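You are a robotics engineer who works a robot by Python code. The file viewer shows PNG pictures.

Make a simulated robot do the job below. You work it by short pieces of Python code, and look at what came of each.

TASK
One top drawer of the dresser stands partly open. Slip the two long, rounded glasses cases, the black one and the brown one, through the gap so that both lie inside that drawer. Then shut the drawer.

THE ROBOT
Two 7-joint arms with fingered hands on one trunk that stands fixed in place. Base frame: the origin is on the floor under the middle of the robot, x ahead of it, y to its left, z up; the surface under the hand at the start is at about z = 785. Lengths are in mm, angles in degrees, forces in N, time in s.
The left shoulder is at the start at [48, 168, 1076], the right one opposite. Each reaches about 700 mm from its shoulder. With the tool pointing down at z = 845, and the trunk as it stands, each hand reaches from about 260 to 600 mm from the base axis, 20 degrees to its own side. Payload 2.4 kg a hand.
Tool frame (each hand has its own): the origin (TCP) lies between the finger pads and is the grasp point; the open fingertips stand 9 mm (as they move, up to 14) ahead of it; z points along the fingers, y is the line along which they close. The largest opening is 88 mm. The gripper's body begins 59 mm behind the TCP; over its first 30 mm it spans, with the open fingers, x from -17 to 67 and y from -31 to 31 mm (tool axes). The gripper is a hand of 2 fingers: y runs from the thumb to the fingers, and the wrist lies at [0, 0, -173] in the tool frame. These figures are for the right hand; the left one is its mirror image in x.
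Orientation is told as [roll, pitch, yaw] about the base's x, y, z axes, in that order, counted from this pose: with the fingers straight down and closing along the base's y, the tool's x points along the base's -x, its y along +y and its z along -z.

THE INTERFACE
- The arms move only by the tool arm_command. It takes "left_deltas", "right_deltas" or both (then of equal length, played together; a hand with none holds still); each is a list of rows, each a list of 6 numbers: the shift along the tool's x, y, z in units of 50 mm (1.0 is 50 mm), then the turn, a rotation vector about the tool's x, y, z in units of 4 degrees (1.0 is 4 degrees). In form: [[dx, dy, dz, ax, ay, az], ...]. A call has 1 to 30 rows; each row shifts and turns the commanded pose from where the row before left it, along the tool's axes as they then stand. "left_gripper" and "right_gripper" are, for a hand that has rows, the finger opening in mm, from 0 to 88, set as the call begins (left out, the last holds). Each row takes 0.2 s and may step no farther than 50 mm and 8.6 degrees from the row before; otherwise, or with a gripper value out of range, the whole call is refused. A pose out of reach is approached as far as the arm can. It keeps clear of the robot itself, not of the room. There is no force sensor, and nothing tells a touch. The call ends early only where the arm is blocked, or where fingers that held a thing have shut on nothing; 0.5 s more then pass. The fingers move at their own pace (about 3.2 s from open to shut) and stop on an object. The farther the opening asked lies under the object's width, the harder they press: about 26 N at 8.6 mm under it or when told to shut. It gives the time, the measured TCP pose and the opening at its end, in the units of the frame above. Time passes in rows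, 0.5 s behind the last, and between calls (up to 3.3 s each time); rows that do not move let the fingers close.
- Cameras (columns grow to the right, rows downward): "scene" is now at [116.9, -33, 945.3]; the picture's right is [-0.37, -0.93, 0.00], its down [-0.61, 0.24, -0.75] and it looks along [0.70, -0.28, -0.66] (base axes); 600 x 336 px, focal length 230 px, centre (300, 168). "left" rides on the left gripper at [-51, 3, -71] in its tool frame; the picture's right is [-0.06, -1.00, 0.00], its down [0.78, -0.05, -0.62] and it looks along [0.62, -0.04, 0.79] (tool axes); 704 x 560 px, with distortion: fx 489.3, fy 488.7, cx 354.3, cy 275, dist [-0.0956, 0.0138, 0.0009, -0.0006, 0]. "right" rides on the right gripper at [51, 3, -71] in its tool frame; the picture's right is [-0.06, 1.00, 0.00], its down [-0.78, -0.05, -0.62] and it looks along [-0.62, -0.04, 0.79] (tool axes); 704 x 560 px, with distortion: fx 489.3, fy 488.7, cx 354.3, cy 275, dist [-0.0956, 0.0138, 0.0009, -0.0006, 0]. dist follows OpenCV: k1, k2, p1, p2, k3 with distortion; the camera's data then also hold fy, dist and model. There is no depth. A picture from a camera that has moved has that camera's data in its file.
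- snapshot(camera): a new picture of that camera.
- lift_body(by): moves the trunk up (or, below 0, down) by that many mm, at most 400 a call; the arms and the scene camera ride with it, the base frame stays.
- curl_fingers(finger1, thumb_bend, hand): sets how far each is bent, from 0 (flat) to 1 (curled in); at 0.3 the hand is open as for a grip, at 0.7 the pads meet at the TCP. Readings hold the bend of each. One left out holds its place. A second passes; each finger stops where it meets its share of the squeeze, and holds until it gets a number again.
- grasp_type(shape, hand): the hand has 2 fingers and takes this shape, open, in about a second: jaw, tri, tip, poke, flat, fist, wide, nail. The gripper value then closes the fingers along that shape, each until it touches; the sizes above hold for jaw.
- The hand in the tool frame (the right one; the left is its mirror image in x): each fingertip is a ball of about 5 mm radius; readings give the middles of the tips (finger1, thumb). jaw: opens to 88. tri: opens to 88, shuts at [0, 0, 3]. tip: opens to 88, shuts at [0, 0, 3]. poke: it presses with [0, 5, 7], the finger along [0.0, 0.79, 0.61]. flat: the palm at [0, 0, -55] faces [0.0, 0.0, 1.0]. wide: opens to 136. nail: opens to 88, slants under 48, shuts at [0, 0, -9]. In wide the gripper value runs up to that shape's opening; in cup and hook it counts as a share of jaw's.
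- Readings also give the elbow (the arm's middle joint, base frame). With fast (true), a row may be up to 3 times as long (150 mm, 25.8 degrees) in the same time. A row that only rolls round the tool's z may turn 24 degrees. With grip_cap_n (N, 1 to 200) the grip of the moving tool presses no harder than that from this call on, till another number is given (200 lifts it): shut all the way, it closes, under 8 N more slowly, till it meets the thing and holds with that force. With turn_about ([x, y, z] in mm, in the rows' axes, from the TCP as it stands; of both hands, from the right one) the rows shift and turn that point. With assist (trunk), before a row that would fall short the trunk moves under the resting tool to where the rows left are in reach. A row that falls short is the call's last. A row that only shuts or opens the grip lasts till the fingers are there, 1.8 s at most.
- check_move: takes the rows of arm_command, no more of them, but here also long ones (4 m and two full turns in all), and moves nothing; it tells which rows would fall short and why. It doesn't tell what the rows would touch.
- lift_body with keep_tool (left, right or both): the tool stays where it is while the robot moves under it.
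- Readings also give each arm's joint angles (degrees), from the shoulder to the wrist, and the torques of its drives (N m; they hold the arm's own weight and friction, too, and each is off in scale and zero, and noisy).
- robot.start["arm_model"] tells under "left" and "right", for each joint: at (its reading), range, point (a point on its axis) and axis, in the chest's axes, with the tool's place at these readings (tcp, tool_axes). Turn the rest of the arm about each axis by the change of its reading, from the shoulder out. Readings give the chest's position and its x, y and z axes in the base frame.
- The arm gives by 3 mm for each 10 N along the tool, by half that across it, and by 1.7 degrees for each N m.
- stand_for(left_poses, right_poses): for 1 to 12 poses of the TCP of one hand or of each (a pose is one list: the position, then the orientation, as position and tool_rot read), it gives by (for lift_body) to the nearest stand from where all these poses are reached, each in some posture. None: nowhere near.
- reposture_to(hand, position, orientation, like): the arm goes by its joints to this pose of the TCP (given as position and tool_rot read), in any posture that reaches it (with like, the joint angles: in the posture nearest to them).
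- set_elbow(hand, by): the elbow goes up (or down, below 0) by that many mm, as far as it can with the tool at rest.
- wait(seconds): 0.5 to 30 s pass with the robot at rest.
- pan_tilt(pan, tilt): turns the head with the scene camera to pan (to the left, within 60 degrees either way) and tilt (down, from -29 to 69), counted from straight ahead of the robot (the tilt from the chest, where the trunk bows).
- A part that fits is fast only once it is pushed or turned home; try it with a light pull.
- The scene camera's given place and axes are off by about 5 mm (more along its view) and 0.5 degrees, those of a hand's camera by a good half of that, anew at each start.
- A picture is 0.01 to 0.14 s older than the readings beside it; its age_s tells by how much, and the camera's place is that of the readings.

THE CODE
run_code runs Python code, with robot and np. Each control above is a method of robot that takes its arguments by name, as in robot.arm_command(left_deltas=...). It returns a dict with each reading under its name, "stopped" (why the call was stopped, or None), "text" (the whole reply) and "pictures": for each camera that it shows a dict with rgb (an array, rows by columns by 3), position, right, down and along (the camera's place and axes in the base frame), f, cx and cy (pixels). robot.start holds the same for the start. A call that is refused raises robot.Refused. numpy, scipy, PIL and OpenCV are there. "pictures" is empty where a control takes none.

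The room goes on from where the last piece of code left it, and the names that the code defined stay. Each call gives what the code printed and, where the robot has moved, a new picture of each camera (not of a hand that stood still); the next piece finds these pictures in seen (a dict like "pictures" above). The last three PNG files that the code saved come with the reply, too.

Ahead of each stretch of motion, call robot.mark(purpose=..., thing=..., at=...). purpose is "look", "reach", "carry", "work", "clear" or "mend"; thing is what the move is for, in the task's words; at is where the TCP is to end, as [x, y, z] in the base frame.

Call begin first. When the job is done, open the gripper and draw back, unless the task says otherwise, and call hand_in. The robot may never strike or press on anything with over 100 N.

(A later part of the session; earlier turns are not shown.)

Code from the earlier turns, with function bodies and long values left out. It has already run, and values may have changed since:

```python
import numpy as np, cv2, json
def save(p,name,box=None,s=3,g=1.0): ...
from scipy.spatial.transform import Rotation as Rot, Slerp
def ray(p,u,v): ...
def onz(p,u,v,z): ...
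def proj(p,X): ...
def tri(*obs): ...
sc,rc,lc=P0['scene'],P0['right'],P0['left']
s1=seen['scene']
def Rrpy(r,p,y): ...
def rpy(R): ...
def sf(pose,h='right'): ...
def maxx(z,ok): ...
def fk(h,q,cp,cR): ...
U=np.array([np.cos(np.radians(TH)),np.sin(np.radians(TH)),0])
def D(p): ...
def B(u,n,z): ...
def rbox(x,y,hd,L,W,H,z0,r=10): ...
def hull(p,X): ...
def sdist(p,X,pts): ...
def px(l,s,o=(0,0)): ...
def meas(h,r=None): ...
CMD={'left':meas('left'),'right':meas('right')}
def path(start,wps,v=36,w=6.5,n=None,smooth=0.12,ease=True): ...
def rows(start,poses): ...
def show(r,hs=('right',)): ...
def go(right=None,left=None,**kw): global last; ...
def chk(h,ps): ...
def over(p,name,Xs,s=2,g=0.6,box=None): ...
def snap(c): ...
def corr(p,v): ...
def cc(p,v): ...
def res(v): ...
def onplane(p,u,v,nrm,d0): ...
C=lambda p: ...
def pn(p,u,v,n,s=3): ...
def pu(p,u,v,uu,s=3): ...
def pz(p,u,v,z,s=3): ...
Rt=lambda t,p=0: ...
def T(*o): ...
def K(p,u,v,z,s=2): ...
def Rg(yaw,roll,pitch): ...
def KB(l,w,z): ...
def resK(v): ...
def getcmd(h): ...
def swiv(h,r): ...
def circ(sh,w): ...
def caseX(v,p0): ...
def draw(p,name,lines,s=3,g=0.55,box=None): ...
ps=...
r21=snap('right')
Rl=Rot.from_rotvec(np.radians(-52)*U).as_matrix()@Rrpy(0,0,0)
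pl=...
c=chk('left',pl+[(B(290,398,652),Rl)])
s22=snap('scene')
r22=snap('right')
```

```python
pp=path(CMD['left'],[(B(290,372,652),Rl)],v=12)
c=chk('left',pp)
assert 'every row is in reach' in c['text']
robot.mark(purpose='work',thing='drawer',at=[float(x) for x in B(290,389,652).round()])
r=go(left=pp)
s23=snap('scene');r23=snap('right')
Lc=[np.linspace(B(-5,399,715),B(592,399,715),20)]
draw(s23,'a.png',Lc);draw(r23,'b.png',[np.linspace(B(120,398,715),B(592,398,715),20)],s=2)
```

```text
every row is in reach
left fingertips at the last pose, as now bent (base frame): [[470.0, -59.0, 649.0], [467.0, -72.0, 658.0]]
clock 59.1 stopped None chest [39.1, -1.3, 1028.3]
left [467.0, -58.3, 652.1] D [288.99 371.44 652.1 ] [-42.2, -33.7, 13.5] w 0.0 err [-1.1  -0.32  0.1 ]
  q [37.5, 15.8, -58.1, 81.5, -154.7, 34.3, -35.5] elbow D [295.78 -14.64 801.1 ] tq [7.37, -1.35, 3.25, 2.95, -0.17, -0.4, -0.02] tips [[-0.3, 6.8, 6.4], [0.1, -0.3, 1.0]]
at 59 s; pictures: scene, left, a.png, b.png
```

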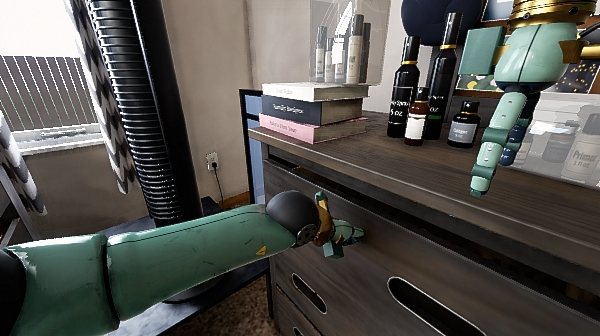

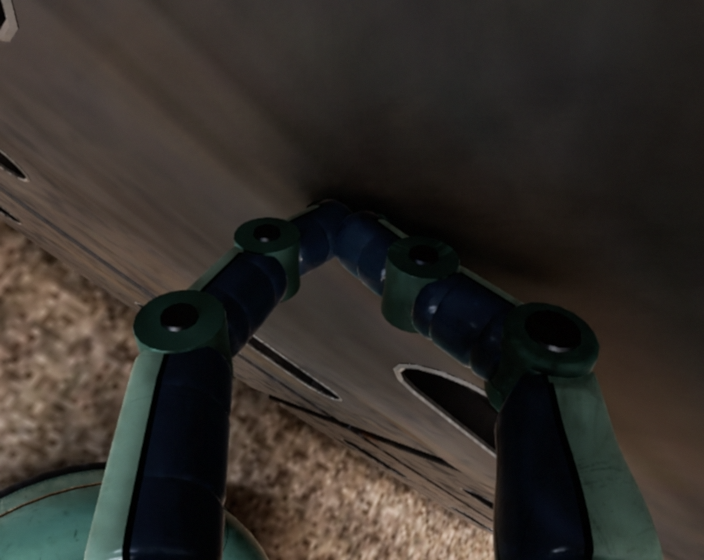

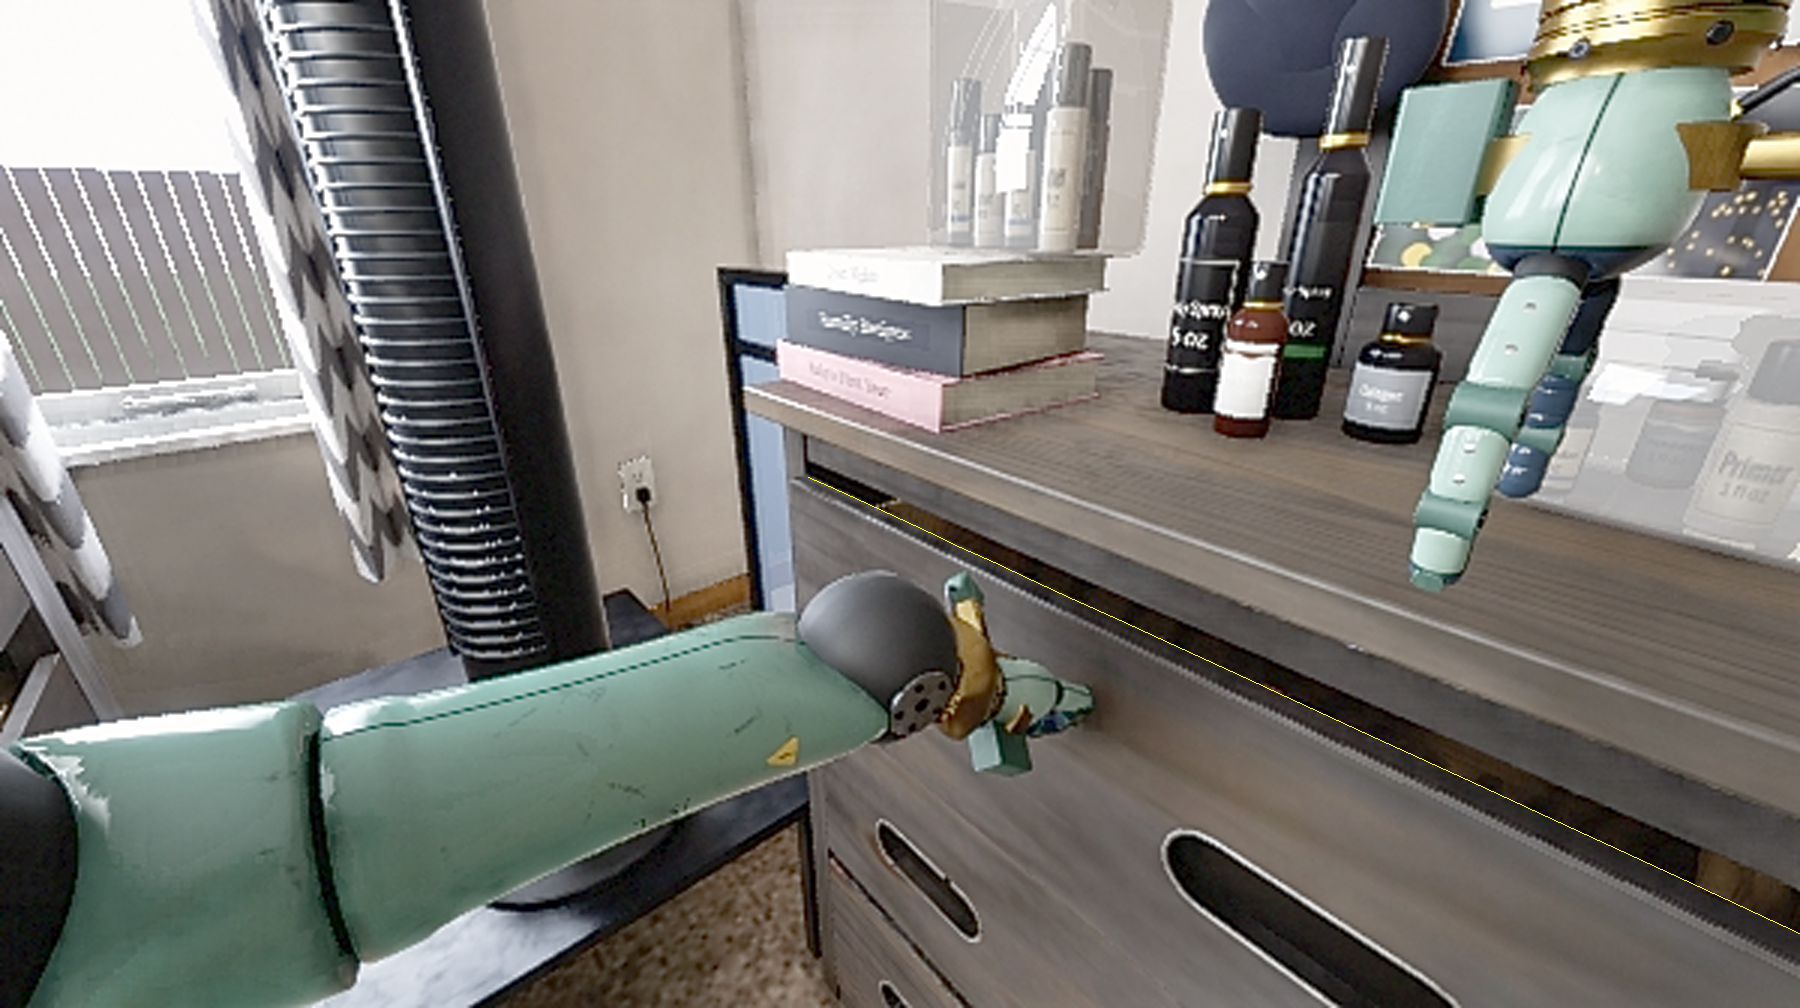

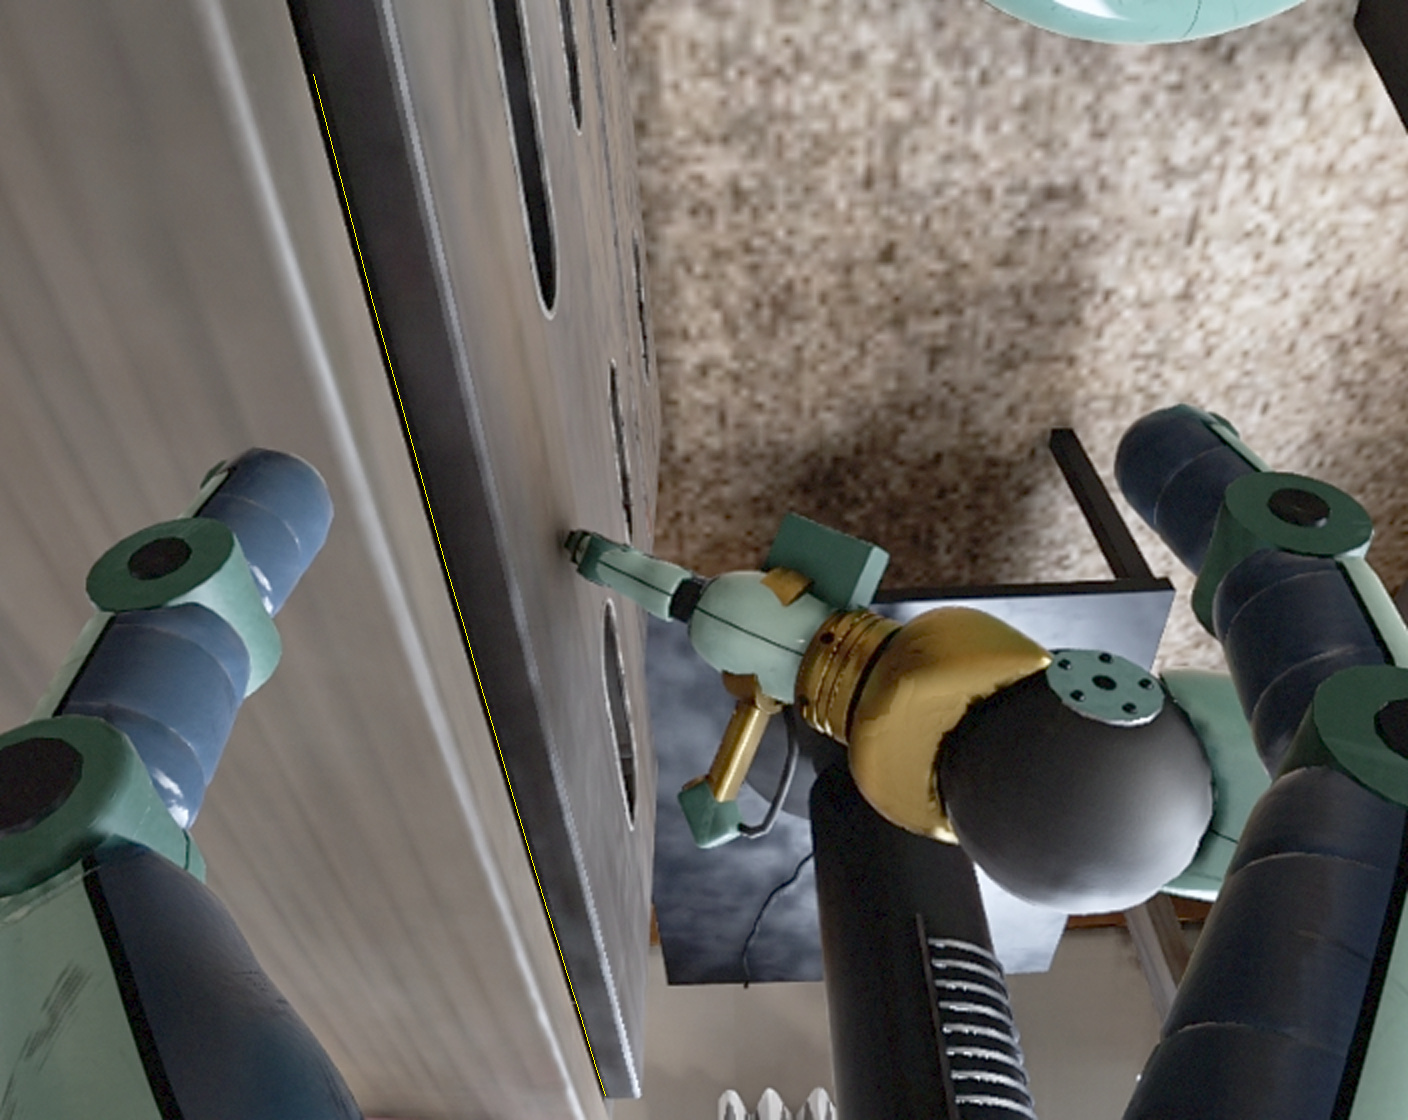

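```python
print(pz(r23,400,5,715,2),pz(r23,640,1090,715,2))
r=go(left=[(B(290,n,652),Rl) for n in (378,384,389,392,394.5)])
s24=snap('scene');r24=snap('right');l24=snap('left')
save(s24,'a.png',s=3,g=0.5);save(r24,'b.png',s=2,g=0.5);save(s24,'c.png',box=(235,120,345,230),s=9,g=0.5)
```

```text
[108.96 377.65 715.  ] [586.73 379.45 715.  ]
clock 60.6 stopped None chest [37.1, 0.5, 1027.8]
left [480.1, -69.3, 650.1] D [290.48 388.48 650.1 ] [-41.7, -33.6, 13.3] w 3.2 err [-3.91  4.59 -1.9 ]
  q [40.2, 12.3, -58.7, 75.7, -153.4, 33.7, -36.6] elbow D [289.14   7.99 805.4 ] tq [11.87, -6.16, 4.46, 4.88, -0.24, -2.07, -0.07] tips [[-0.2, 4.3, 3.6], [-0.1, -1.7, -1.1]]
at 61 s; pictures: scene, left, a.png, b.png, c.png
```

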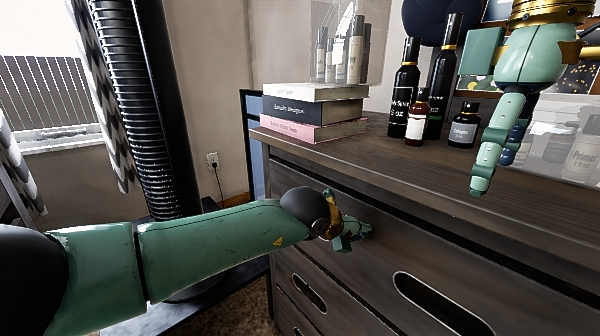

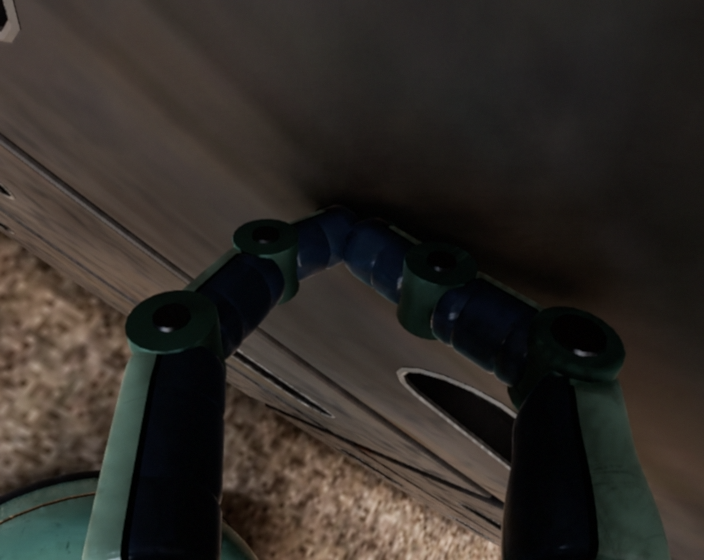

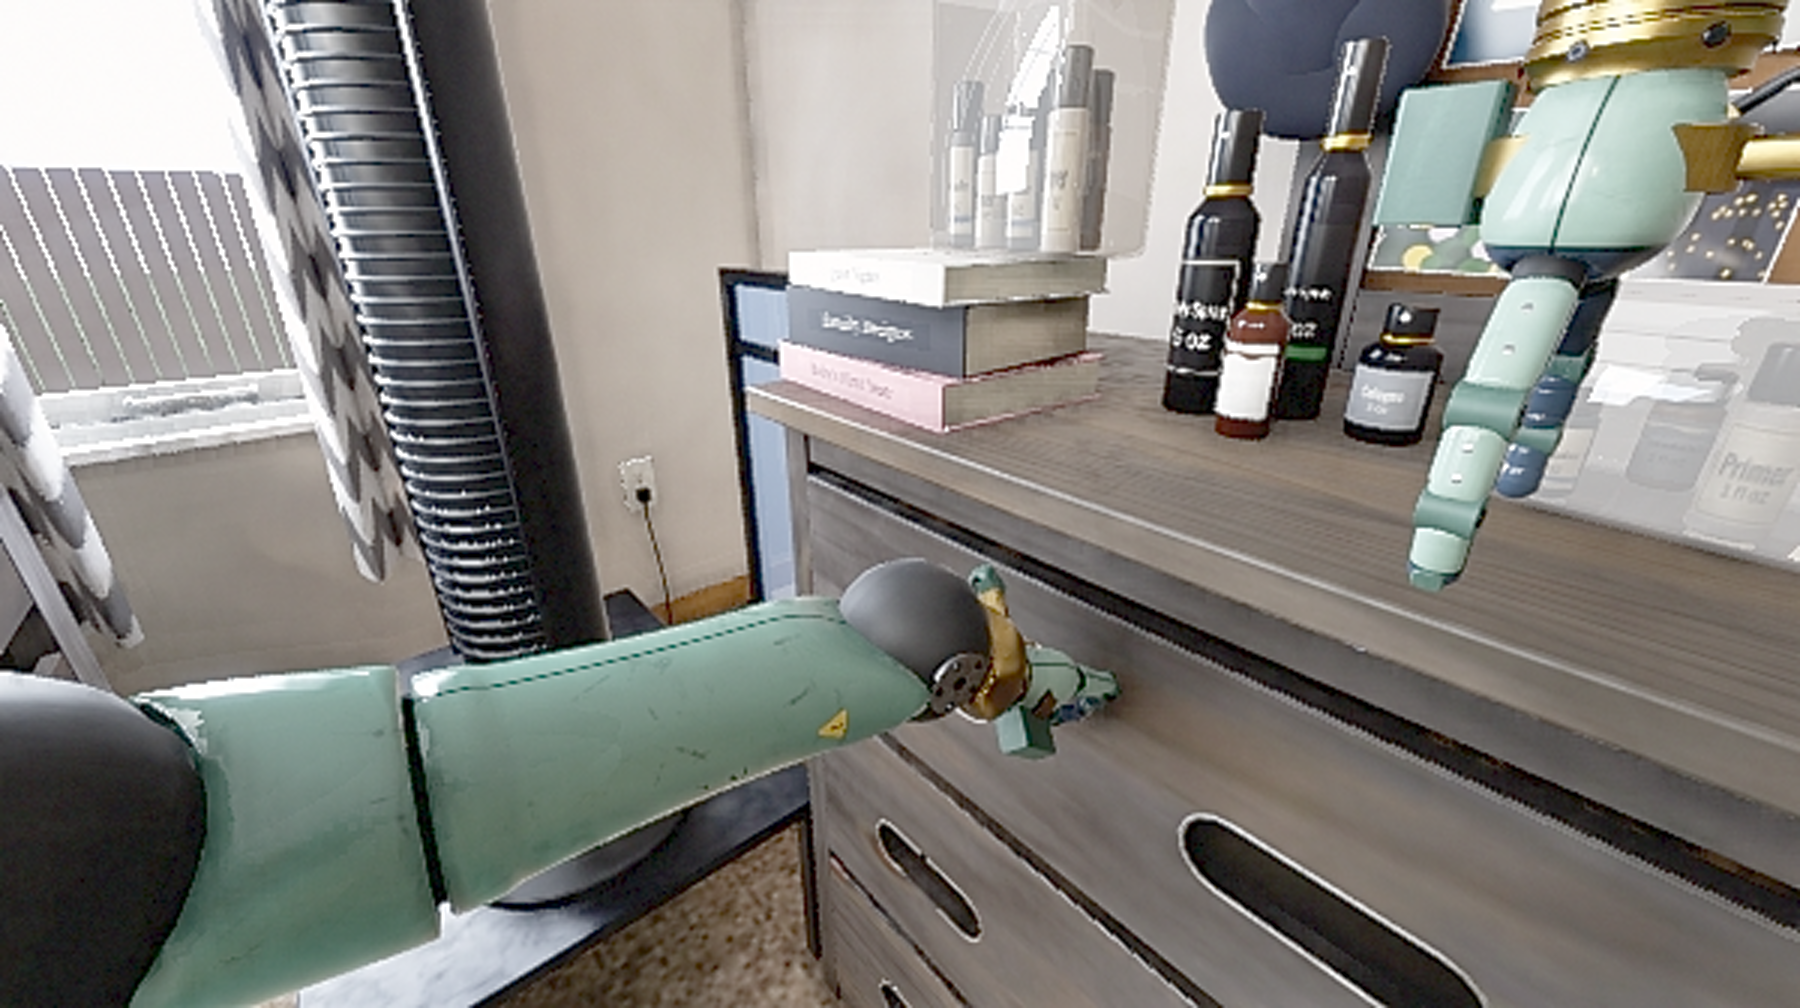

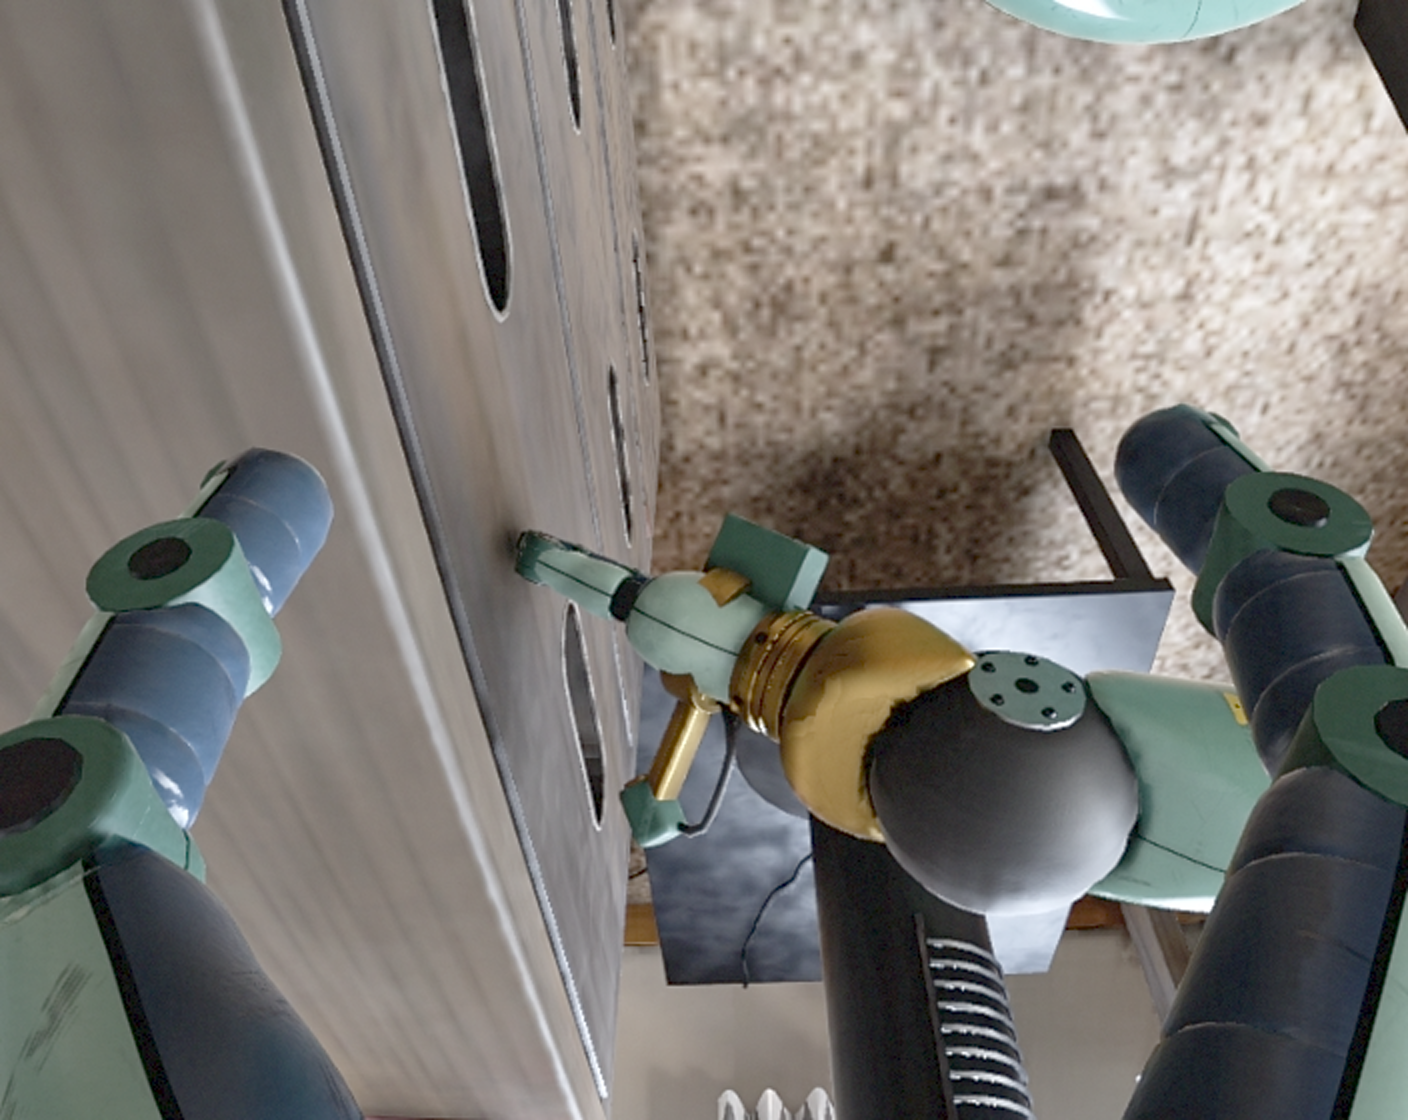

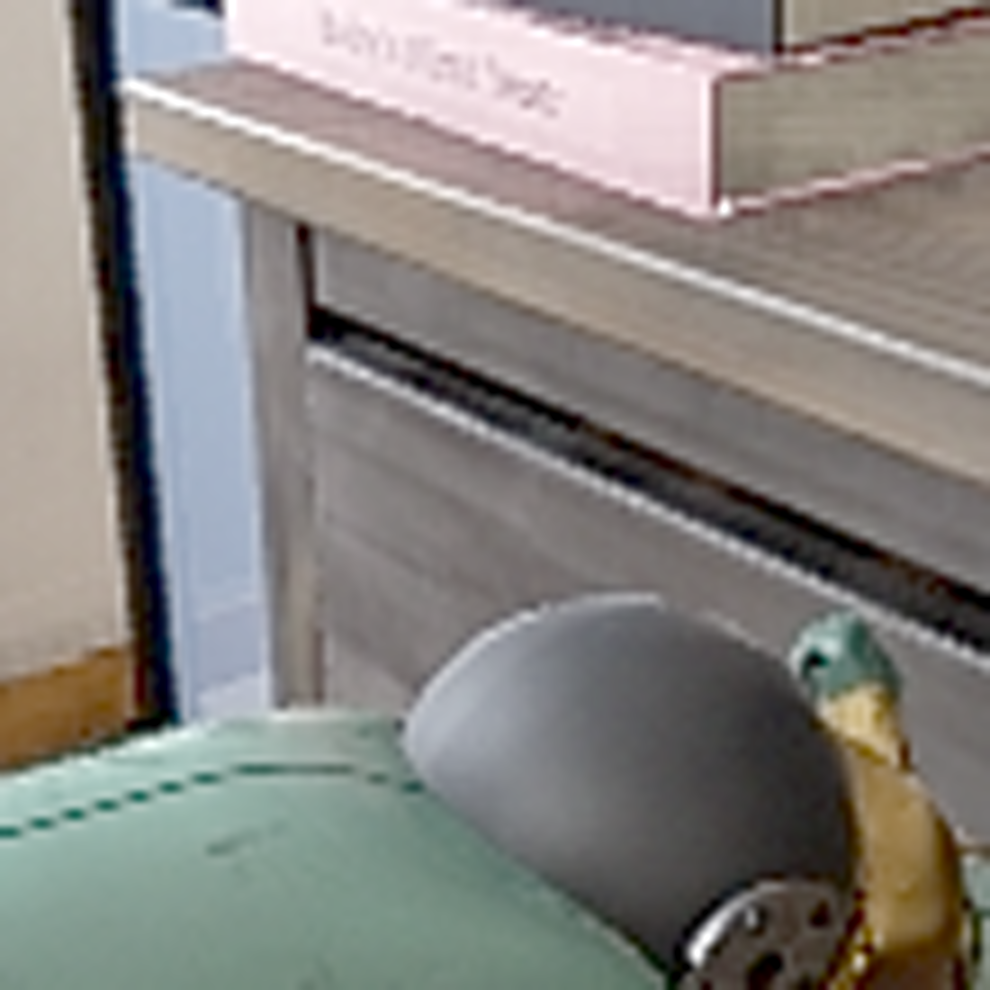

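```python
print(getcmd('left')-CMD['left'][0])
robot.mark(purpose='clear',thing='drawer',at=[float(x) for x in B(295,270,715).round()])
ps=path(CMD['left'],[(B(291,365,656),Rl),(B(295,270,715),Rl)],v=16)
c=chk('left',ps)
assert 'every row is in reach' in c['text']
r=go(left=ps,left_gripper=88)
s25=snap('scene');r25=snap('right')
rr=robot.snapshot(camera='left');print({k:v for k,v in rr.items() if 'width' in k})
save(s25,'a.png',s=3,g=0.5);save(r25,'b.png',s=2,g=0.5)
```

```text
[-0.08  0.01 -0.09]
every row is in reach
left fingertips at the last pose, as now bent (base frame): [[403.0, 19.0, 709.0], [399.0, 16.0, 716.0]]
clock 63.3 stopped None chest [40.5, 0.6, 1028.5]
left [399.6, 16.6, 715.9] D [294.3  270.82 715.9 ] [-42.2, -33.8, 13.5] w 88.1 err [ 0.08 -1.08  0.9 ]
  q [27.5, 36.7, -51.5, 116.1, -154.8, 46.0, -29.1] elbow D [ 326.9  -115.47  813.  ] tq [4.74, 2.11, 3.23, 2.31, 0.04, -0.2, -0.07] tips [[-0.1, 50.0, 4.4], [-0.1, -49.6, 2.9]]
{}
at 63 s; pictures: scene, left, a.png, b.png
```

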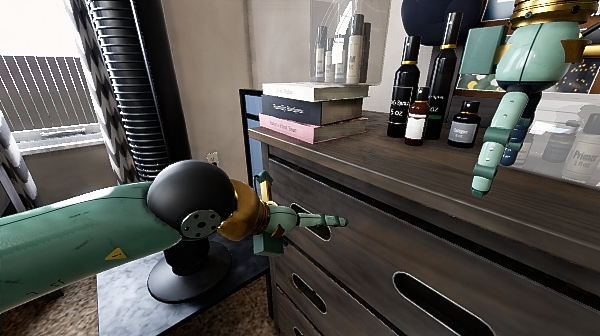

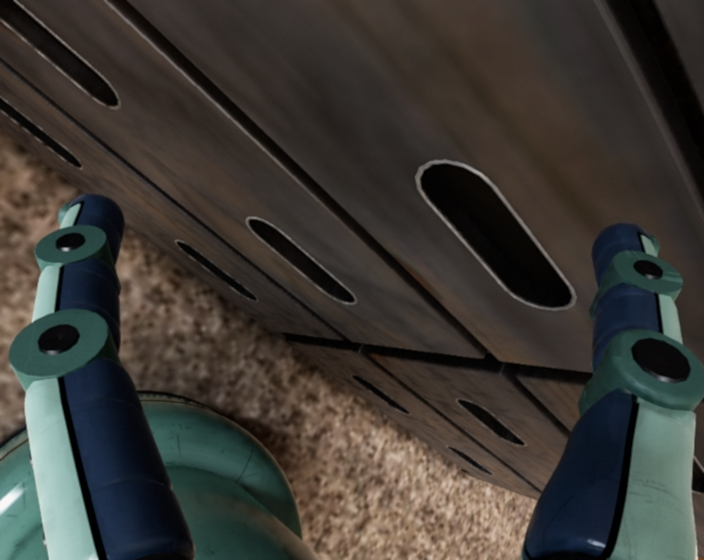

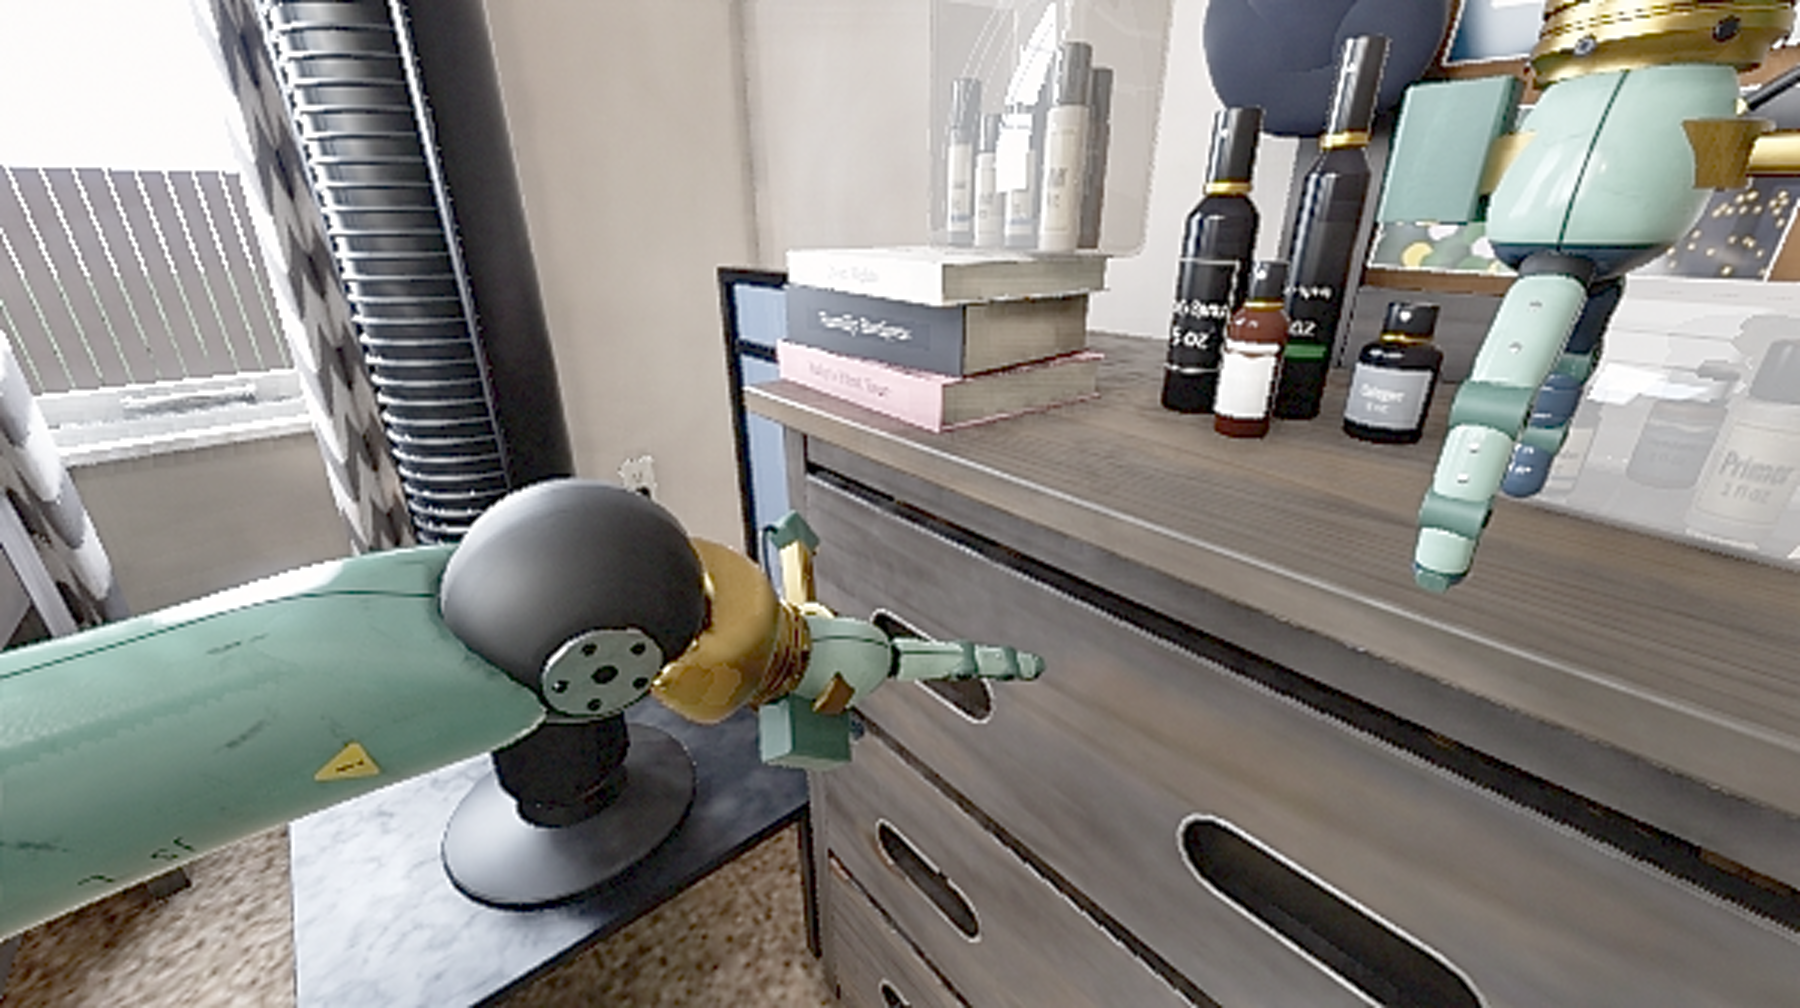

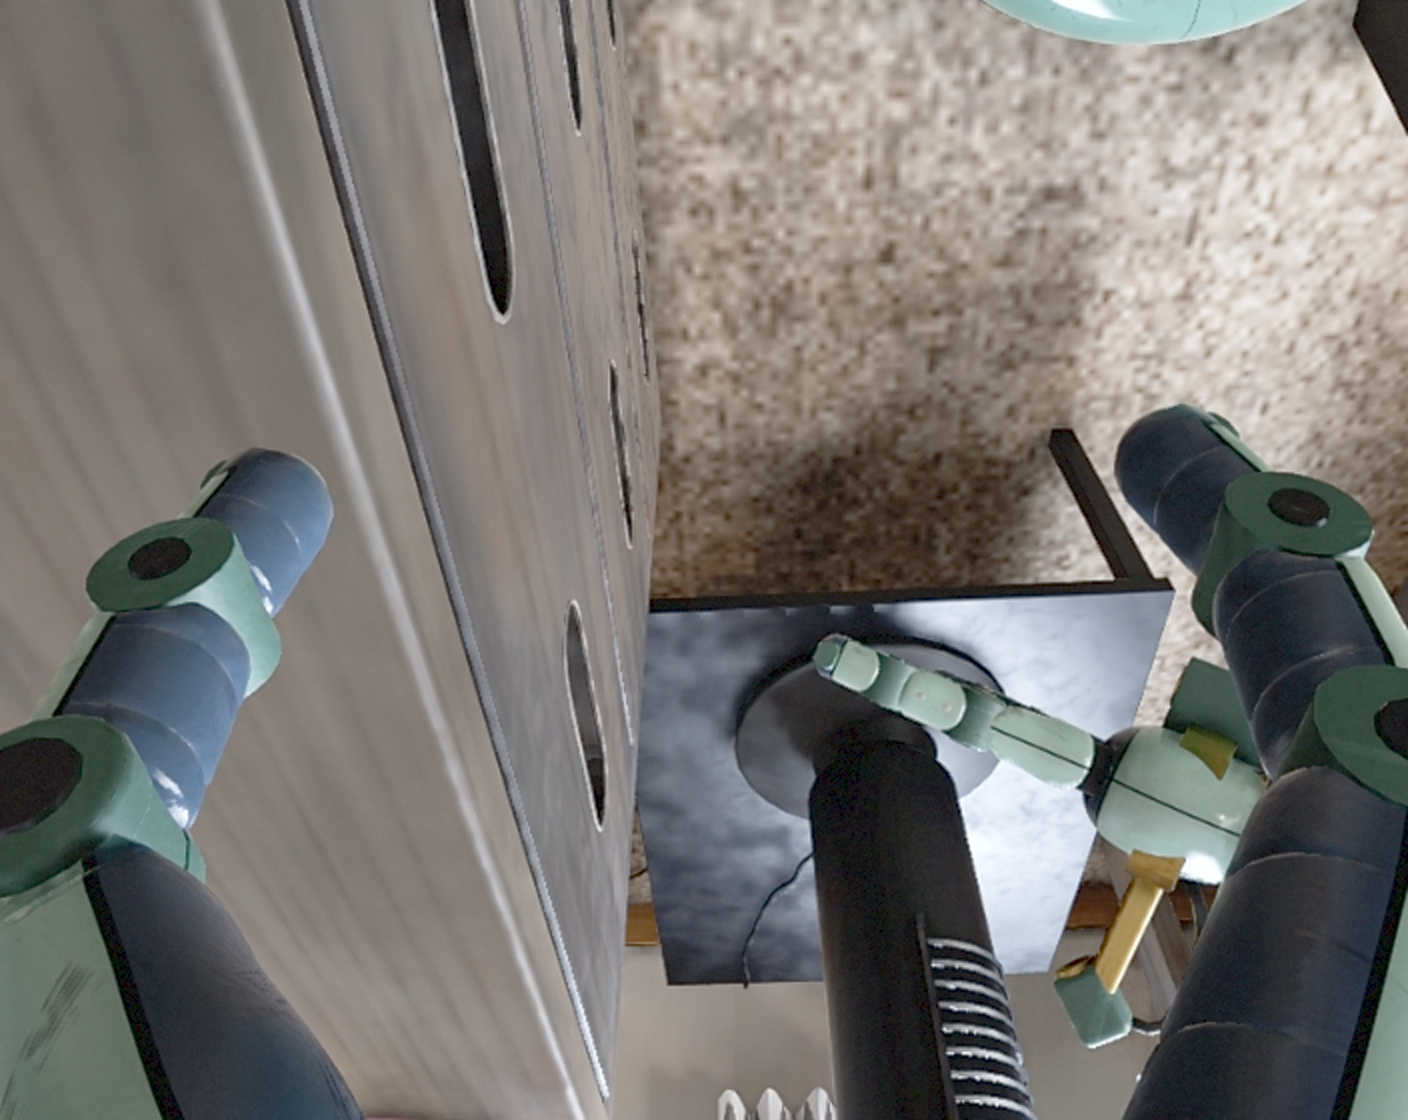

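Request:
hand_in()

```text
Handed in.
```

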